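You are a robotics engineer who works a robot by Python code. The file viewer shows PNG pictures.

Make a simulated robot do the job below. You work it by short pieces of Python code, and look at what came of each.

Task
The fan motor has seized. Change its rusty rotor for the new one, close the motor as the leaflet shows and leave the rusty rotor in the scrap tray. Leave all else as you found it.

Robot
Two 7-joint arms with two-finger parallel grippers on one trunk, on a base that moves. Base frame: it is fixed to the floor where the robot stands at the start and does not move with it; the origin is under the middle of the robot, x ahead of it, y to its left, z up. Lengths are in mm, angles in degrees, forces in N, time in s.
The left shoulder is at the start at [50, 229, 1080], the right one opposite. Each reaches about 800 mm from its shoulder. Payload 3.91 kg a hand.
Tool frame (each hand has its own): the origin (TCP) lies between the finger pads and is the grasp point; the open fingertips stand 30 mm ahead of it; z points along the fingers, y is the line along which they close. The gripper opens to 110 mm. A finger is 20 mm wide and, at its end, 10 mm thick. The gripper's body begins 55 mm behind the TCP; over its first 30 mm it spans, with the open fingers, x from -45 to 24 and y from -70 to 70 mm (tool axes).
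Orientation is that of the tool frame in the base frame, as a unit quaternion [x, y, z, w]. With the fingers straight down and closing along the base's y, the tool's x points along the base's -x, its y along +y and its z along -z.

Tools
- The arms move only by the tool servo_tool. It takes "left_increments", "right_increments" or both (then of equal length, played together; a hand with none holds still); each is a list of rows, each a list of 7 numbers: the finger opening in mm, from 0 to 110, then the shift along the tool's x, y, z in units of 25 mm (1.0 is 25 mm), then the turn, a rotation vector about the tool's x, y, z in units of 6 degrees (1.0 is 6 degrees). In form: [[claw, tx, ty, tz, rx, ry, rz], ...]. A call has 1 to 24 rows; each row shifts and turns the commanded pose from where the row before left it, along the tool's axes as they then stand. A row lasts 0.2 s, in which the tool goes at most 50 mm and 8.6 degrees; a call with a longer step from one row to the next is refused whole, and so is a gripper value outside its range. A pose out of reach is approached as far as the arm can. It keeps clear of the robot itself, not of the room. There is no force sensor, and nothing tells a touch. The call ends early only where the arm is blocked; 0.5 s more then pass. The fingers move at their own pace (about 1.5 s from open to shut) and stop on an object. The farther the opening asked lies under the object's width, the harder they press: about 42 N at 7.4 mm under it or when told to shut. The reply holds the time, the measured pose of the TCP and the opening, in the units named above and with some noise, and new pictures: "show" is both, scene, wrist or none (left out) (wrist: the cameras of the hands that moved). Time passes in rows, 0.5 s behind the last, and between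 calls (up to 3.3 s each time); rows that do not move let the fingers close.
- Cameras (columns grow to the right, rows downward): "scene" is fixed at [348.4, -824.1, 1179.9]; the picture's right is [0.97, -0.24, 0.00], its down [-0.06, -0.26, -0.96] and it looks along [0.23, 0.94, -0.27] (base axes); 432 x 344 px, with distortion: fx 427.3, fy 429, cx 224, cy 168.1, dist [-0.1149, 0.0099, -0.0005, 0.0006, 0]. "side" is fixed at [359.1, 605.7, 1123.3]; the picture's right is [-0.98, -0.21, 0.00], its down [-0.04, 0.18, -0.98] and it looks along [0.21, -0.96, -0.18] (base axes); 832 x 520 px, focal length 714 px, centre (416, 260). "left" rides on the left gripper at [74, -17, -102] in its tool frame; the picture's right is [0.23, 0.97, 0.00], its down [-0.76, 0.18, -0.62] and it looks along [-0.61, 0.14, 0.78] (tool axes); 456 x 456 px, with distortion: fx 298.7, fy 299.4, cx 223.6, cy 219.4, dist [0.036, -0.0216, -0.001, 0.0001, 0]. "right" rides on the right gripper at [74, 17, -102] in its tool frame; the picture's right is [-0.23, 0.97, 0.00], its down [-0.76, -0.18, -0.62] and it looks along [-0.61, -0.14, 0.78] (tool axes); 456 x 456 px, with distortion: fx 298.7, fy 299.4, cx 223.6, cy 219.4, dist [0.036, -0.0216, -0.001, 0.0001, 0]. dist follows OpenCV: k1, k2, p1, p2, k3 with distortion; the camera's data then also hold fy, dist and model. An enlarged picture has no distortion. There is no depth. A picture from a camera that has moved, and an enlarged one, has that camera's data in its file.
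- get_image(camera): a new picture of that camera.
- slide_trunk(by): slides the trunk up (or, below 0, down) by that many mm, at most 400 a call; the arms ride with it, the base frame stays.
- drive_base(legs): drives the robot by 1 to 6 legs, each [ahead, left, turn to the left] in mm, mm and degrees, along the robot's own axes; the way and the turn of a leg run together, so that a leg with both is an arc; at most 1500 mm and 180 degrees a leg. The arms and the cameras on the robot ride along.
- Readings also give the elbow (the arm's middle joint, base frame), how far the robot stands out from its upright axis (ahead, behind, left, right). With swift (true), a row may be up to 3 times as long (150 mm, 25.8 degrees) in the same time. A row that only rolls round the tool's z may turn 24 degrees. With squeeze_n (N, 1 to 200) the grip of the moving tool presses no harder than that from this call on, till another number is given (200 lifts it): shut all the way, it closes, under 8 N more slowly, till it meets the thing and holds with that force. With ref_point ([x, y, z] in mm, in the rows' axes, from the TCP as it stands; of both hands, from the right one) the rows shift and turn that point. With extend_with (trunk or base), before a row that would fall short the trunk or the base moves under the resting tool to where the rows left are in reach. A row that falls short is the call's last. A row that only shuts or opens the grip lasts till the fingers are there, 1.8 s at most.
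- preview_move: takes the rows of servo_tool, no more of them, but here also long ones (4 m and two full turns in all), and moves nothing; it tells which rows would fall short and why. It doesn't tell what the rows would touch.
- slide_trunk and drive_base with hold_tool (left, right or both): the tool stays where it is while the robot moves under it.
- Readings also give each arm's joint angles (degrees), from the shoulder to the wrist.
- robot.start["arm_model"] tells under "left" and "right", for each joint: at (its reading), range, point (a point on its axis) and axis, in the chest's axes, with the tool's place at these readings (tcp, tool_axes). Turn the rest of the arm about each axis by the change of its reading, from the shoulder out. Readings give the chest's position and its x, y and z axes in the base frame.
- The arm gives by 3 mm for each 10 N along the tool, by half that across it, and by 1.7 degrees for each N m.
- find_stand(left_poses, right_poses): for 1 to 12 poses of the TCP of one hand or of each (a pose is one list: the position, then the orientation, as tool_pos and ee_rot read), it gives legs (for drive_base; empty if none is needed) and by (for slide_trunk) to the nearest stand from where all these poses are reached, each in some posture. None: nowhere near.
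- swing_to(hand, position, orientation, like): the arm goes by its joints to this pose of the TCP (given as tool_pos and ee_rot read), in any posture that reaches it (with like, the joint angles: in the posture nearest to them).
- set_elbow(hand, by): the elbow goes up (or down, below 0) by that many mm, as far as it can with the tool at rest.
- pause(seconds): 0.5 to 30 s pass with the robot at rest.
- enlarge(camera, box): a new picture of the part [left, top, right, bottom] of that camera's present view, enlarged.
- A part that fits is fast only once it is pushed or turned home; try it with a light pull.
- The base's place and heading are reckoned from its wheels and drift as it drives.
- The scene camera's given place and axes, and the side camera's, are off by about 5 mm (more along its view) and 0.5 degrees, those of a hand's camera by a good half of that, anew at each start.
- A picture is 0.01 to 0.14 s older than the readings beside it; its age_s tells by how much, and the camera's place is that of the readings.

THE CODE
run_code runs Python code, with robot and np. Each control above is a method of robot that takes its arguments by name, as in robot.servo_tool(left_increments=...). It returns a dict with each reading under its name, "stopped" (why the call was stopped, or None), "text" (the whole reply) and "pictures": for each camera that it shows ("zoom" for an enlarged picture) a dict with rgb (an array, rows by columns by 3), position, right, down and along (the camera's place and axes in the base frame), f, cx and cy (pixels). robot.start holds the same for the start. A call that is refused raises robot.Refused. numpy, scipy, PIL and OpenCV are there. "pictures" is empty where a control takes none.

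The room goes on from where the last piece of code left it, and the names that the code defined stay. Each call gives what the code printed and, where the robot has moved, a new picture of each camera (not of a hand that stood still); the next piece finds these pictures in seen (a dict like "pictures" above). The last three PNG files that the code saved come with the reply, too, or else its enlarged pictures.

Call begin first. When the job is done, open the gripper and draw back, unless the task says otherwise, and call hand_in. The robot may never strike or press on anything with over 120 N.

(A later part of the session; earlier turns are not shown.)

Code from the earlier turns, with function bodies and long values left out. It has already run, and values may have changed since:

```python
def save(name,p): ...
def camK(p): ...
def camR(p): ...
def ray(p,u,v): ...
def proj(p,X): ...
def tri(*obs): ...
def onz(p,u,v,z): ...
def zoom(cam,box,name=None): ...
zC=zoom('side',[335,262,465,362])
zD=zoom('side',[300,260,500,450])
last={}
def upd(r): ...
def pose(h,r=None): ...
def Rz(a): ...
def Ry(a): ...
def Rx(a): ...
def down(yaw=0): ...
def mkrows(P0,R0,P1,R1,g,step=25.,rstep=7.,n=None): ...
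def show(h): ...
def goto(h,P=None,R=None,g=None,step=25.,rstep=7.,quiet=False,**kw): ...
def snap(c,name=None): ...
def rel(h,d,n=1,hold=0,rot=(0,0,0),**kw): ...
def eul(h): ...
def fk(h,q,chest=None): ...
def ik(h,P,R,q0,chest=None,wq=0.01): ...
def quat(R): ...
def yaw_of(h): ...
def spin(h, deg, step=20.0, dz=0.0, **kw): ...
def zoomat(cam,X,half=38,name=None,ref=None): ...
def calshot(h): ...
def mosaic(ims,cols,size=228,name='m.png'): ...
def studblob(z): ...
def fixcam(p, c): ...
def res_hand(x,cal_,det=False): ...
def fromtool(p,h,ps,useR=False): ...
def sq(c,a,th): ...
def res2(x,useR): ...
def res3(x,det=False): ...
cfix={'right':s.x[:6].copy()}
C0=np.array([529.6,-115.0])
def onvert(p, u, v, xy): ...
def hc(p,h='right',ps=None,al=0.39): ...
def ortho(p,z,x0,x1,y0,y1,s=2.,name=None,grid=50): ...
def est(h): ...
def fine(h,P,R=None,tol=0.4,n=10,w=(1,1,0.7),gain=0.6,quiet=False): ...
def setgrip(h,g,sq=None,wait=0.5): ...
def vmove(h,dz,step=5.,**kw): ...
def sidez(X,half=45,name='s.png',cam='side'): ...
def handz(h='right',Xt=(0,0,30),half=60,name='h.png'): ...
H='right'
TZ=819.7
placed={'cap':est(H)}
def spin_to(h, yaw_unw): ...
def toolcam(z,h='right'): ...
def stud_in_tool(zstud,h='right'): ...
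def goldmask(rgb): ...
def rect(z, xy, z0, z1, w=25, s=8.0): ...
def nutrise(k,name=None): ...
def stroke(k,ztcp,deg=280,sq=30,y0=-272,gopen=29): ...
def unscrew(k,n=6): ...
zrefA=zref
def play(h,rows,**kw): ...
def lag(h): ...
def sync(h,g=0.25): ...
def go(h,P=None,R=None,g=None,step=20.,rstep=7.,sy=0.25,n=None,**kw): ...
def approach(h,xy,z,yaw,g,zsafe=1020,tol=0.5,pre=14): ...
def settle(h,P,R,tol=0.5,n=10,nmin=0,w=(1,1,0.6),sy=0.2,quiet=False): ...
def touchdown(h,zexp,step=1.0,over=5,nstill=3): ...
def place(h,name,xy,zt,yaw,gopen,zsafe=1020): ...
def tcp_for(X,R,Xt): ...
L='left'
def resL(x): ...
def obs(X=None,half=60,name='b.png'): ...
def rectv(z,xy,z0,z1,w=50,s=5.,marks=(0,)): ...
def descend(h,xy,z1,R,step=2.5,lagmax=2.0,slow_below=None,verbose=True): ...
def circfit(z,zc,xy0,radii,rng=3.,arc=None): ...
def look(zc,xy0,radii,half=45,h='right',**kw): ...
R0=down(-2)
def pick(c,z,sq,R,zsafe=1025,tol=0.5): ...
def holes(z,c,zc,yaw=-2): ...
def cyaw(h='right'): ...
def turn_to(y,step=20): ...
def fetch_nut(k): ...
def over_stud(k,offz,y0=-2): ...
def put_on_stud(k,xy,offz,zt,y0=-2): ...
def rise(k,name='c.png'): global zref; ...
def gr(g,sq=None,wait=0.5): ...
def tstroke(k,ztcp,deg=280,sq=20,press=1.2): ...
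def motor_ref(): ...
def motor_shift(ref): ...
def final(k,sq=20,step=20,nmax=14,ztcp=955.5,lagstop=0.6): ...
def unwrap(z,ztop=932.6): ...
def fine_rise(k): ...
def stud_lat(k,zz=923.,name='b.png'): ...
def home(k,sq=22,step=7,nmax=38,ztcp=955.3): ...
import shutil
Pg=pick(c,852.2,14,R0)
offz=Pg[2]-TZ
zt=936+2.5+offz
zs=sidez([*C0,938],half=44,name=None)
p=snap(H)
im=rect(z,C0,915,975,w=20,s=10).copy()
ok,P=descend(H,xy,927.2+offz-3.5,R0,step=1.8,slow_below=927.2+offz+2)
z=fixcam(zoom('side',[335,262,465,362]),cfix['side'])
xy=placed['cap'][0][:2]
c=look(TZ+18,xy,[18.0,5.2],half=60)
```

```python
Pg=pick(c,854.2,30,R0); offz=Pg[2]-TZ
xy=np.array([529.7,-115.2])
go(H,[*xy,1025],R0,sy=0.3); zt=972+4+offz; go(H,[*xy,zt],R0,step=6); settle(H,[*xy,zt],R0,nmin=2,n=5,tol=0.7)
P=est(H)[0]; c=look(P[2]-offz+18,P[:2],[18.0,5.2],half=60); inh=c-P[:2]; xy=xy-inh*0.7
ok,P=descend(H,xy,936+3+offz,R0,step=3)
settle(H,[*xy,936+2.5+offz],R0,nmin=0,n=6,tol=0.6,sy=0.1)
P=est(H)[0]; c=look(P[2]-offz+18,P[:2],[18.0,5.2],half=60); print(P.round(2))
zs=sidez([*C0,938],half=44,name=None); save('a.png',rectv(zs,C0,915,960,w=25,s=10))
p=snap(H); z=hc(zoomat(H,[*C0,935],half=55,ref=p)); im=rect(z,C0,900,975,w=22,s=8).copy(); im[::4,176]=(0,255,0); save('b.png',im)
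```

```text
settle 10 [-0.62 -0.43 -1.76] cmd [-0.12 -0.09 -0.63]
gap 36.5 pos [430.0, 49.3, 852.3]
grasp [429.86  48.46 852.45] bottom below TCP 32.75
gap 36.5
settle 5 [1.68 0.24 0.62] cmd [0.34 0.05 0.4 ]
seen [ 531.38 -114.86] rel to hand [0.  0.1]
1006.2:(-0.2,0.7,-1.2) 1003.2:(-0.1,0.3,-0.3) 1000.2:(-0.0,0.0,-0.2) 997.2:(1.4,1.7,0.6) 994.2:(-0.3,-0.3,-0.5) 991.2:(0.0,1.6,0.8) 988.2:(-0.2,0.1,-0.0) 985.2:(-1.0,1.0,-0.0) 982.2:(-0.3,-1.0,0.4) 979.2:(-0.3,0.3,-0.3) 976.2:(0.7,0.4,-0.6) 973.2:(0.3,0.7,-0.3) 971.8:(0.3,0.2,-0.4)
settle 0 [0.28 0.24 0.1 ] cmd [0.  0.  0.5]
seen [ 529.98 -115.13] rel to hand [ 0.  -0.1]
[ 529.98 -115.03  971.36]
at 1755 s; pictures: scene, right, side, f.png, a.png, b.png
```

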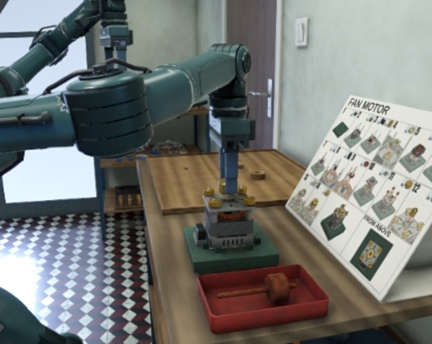

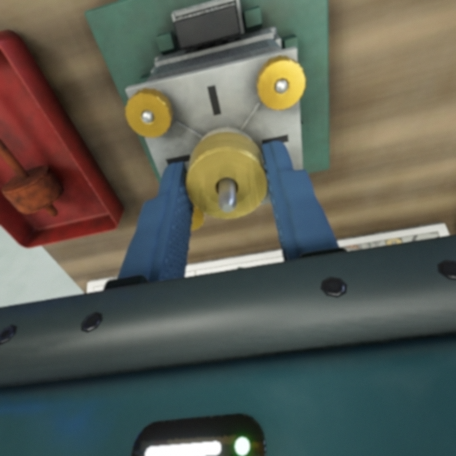

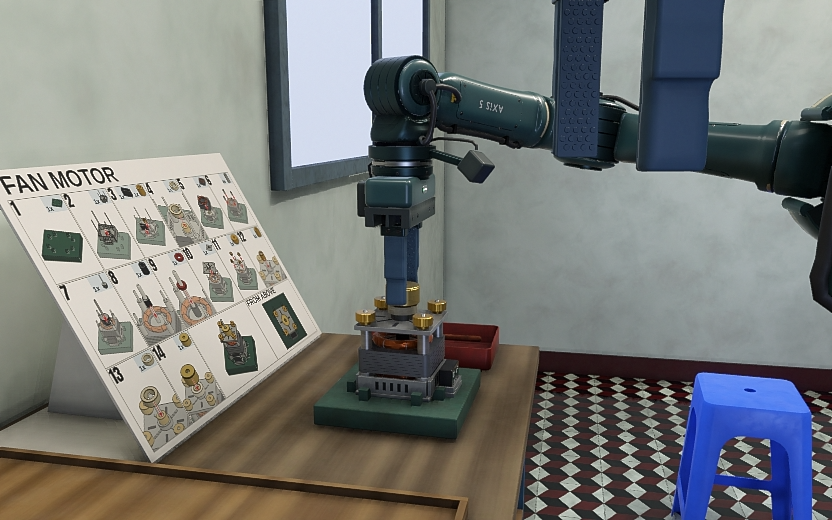

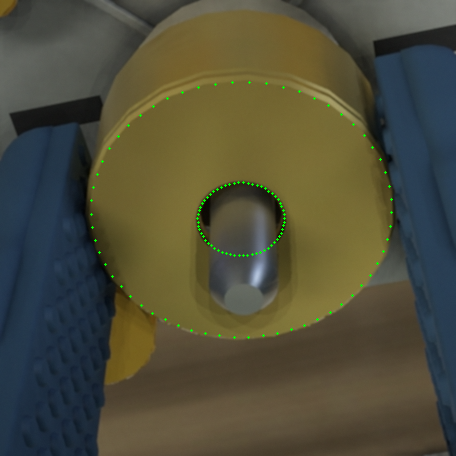

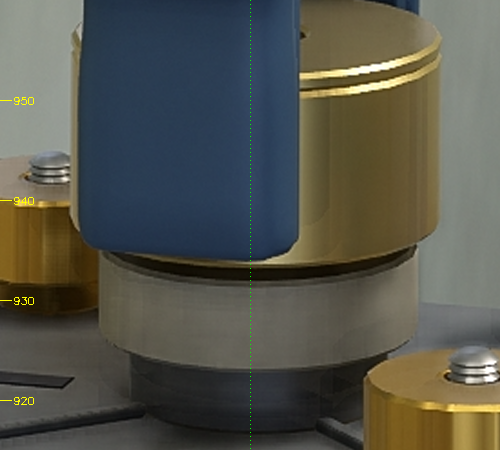

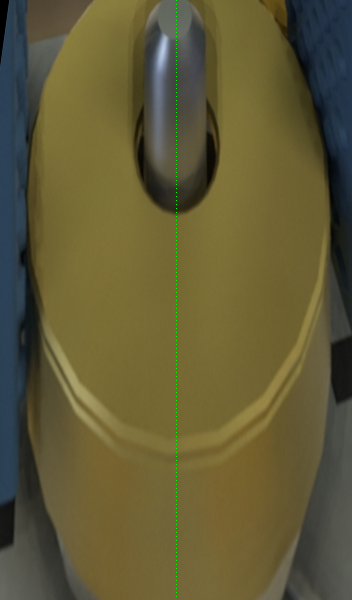

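```python
xy=np.array([529.65,-115.3])
ok,P=descend(H,xy,920.5+offz-4,R0,step=1.8,slow_below=920.5+offz+4,lagmax=2.4)
print(ok,P.round(2),920.5+offz); z=fixcam(zoom('side',[335,262,465,362]),cfix['side']); save('a.png',z); save('b.png',np.hstack([rectv(zrefA,C0,910,950,w=25,s=10),rectv(z,C0,910,950,w=25,s=10)]))
```

```text
970.0:(0.3,0.7,-0.1) 968.2:(-0.9,0.8,0.6) 966.4:(1.5,-0.6,-0.4) 964.6:(-0.1,-0.2,0.6) 962.8:(0.2,-0.3,-0.6) 961.0:(-0.1,0.7,0.1) 959.2:(0.2,-0.2,-0.2) 957.4:(0.0,-0.4,-1.3) 955.6:(0.6,-0.1,0.9) 954.6:(-0.5,0.4,0.3) 953.6:(-0.0,0.5,0.2) 952.6:(-0.0,0.5,1.2) 951.6:(-0.0,0.5,2.2) 950.6:(-0.0,0.5,3.1)
False [ 529.62 -114.83  953.69] 953.2511368411798
at 1761 s; pictures: scene, right, side, a.png, b.png
```

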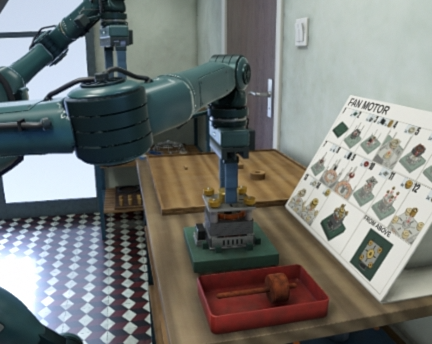

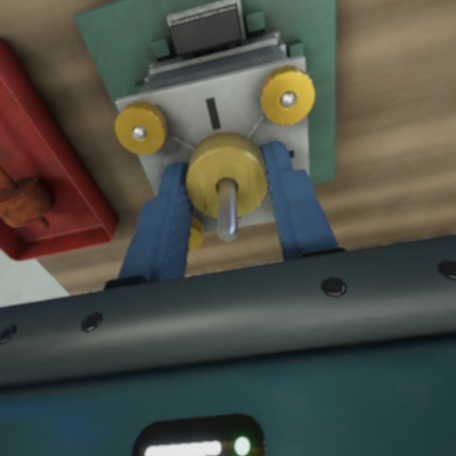

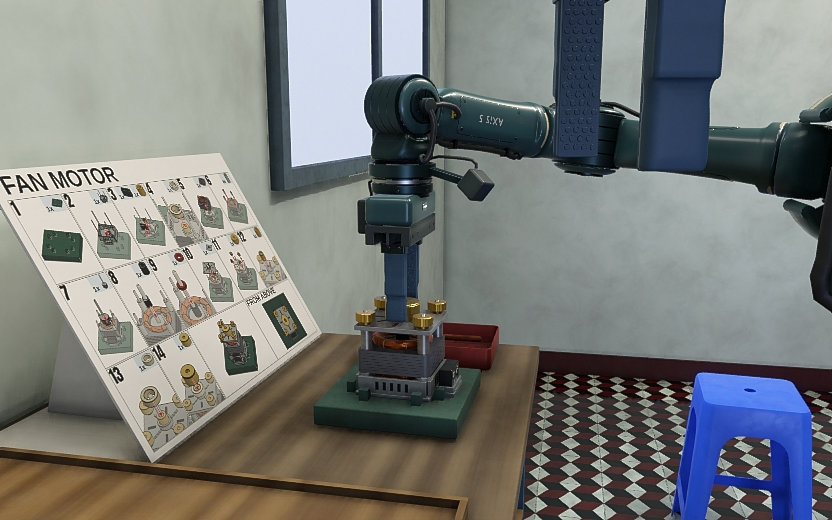

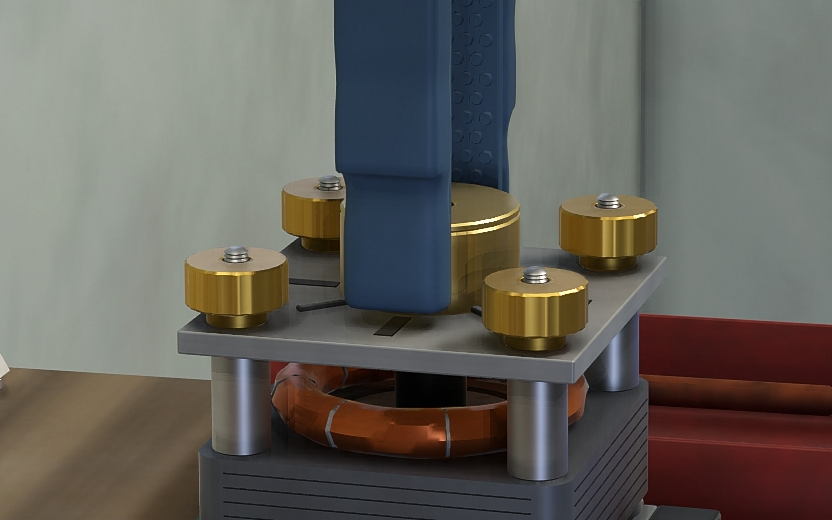

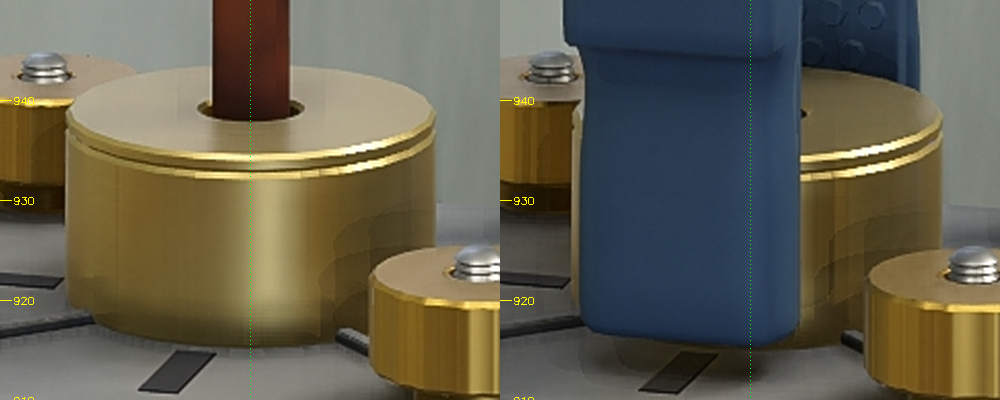

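```python
xy=np.array([529.6,-115.0])
for zc in(949,947.7,951,953.7,954.7,955.7,956.5,954,951,947.7,951):
    go(H,[*xy,zc],R0,sy=0,step=2); upd(robot.pause(seconds=0.5)); print(zc,est(H)[0].round(2),last['right_finger_gap'])
```

```text
949 [ 529.71 -114.8   953.56] 36.5
947.7 [ 529.69 -114.82  953.74] 36.5
951 [ 529.68 -114.97  953.81] 36.5
953.7 [ 529.73 -115.    953.83] 36.5
954.7 [ 529.75 -114.63  953.85] 36.5
955.7 [ 529.74 -114.62  953.85] 36.5
956.5 [ 529.77 -114.73  953.88] 36.5
954 [ 529.75 -114.74  953.85] 36.5
951 [ 529.83 -114.63  953.87] 36.5
947.7 [ 529.75 -115.93  953.82] 36.5
951 [ 529.74 -115.9   953.85] 36.5
at 1772 s; pictures: scene, side
```

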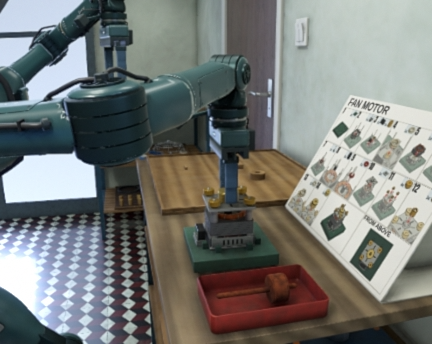

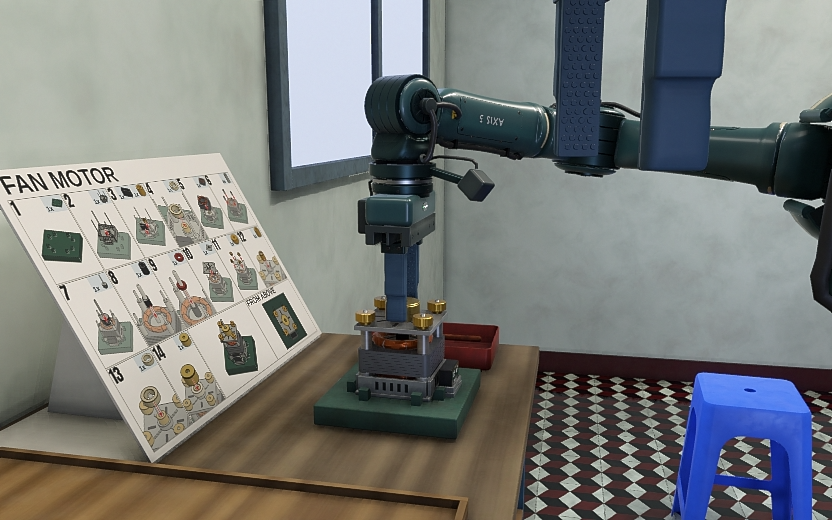

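```python
go(H,[*xy,954.3],R0,sy=0); setgrip(H,50); print(est(H)[0].round(2))
go(H,[*xy,985],R0,step=6,sy=0.2); go(H,[*xy,1030],R0,step=15,sy=0.3); go(H,[540,-120,1030],R0,g=110); upd(robot.pause(seconds=1.5))
p=snap(H); zoomat(H,[*C0,925],half=90,ref=p,name='b.png')
z=zoom('side',[335,262,465,362]); z2=zoom('side',[300,260,500,450])
save('a.png',np.vstack([zC['rgb'][:,130:700],z['rgb'][:,130:700]])); save('c.png',np.hstack([zD['rgb'][:,150:700],z2['rgb'][:,150:700]]))
```

```text
gap 50.5 pos [529.2, -114.8, 953.8]
[ 529.49 -115.04  954.29]
at 1779 s; pictures: scene, right, side, b.png, a.png, c.png
```

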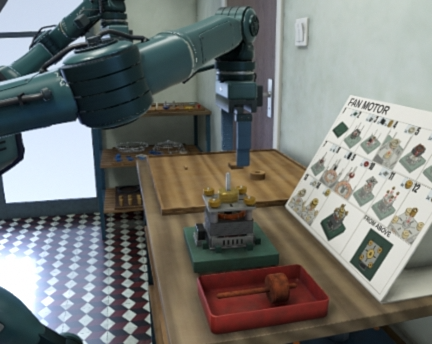

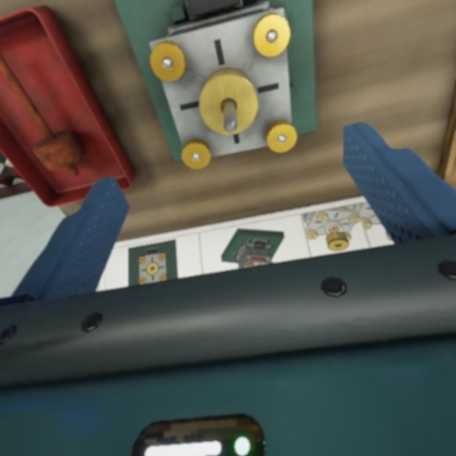

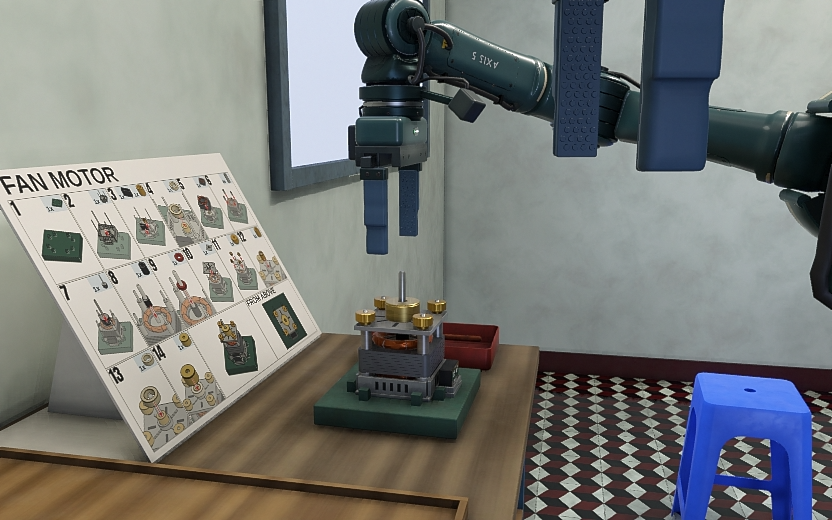

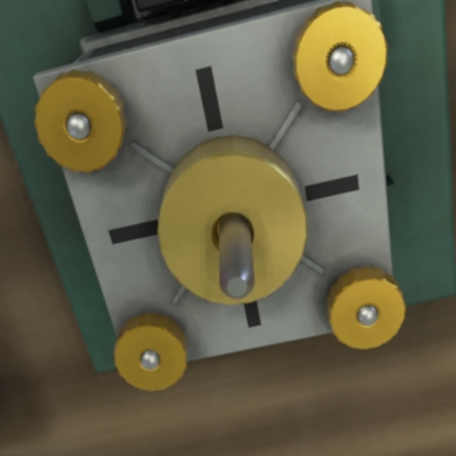

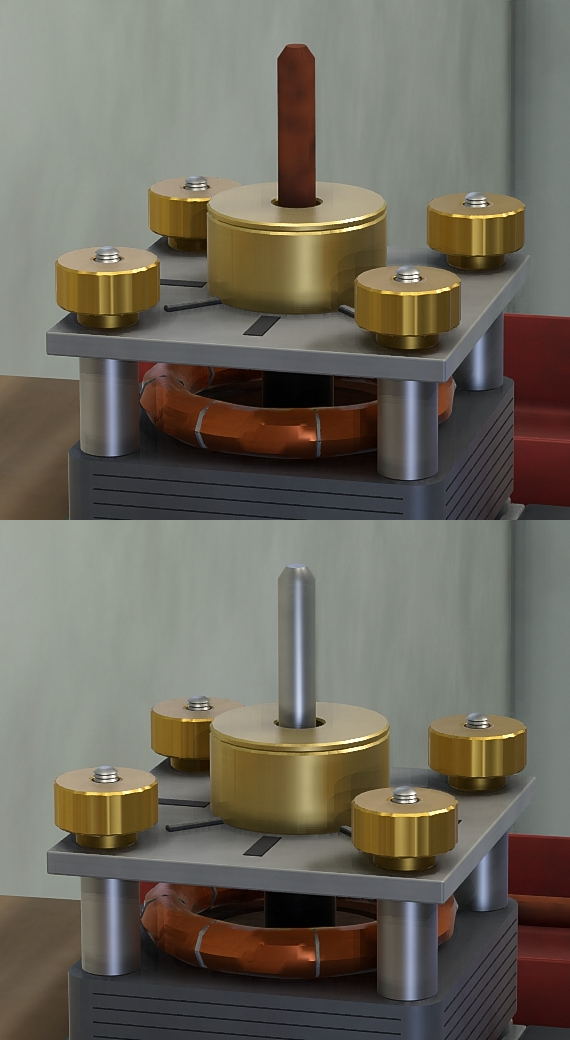

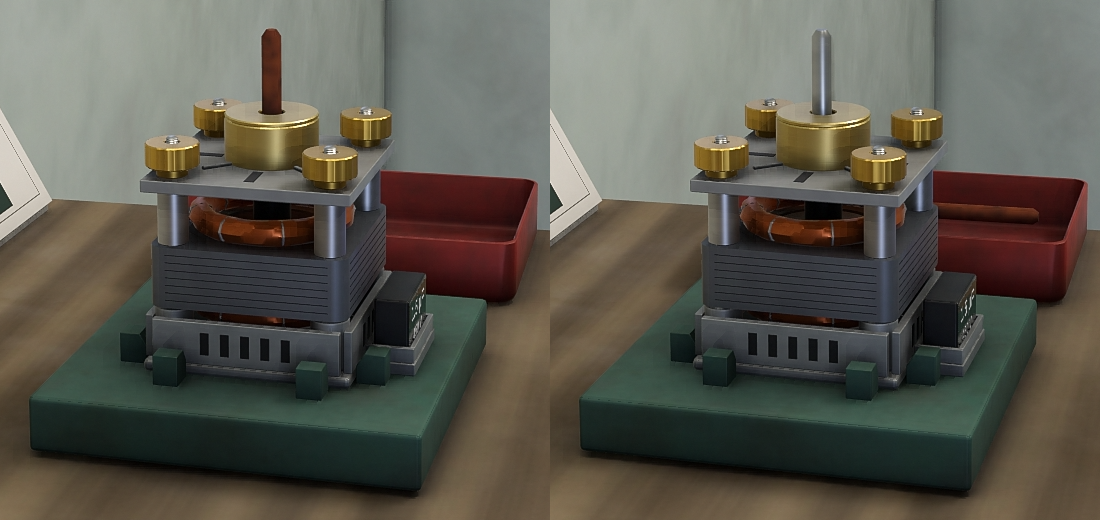

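```python
go(H,[470,-220,1070],R0,sy=0.3); go(H,[385,-315,1080],down(0),sy=0.3); upd(robot.pause(seconds=3)); show(H); show(L)
zoom('scene',[175,160,345,340],'a.png'); zoom('scene',[160,120,300,215],'b.png')
```

```text
right [ 386.4 -314.  1079.7] yaw,py,rx [0.11 0.   0.23] gap 109.8 q [118.6, 64.8, -89.0, 106.7, -69.3, 111.7, -134.0] el [179.2, -504.0, 1152.8] chest [0.3, -0.9, 1078.7]
left [ 340.8  302.  1140. ] yaw,py,rx [14.7   0.03  0.23] gap 109.8 q [138.6, 63.1, -99.7, 108.0, -57.4, 114.8, -115.0] el [161.4, 497.8, 1197.6] chest [0.3, -0.9, 1078.7]
at 1785 s; pictures: scene, right, side, a.png, b.png
```

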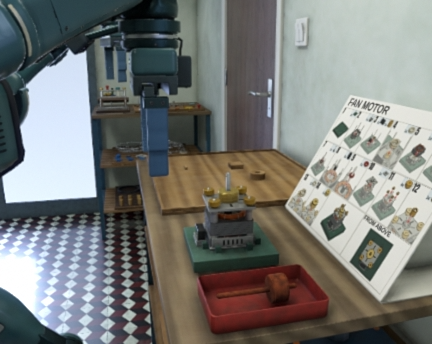

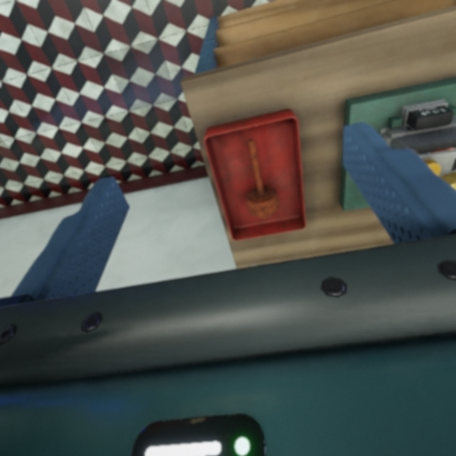

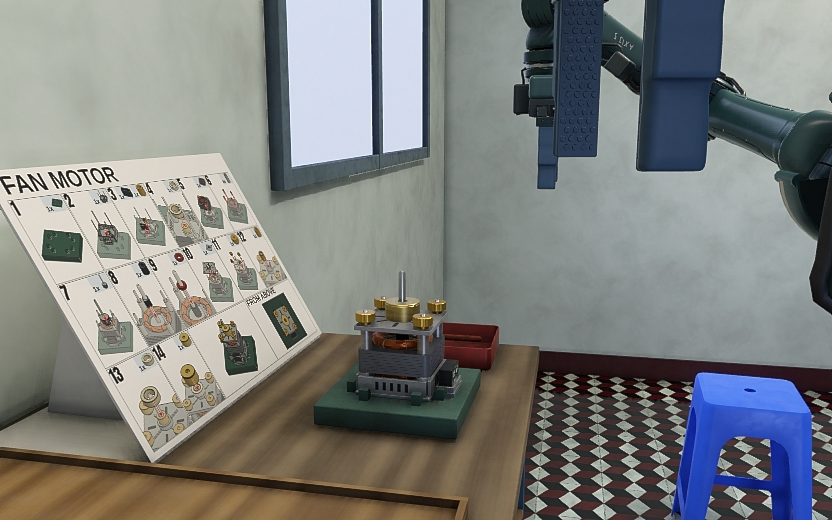

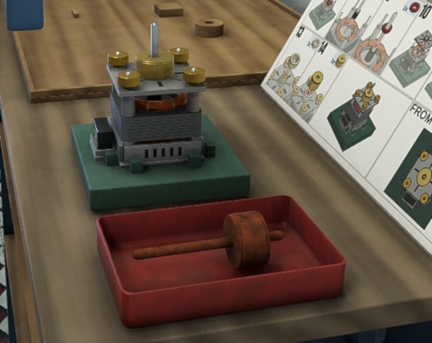

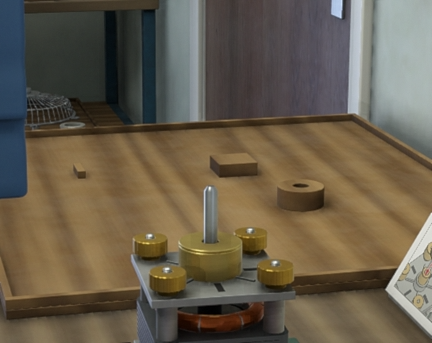

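Request:
hand_in()

```text
Handed in.
```

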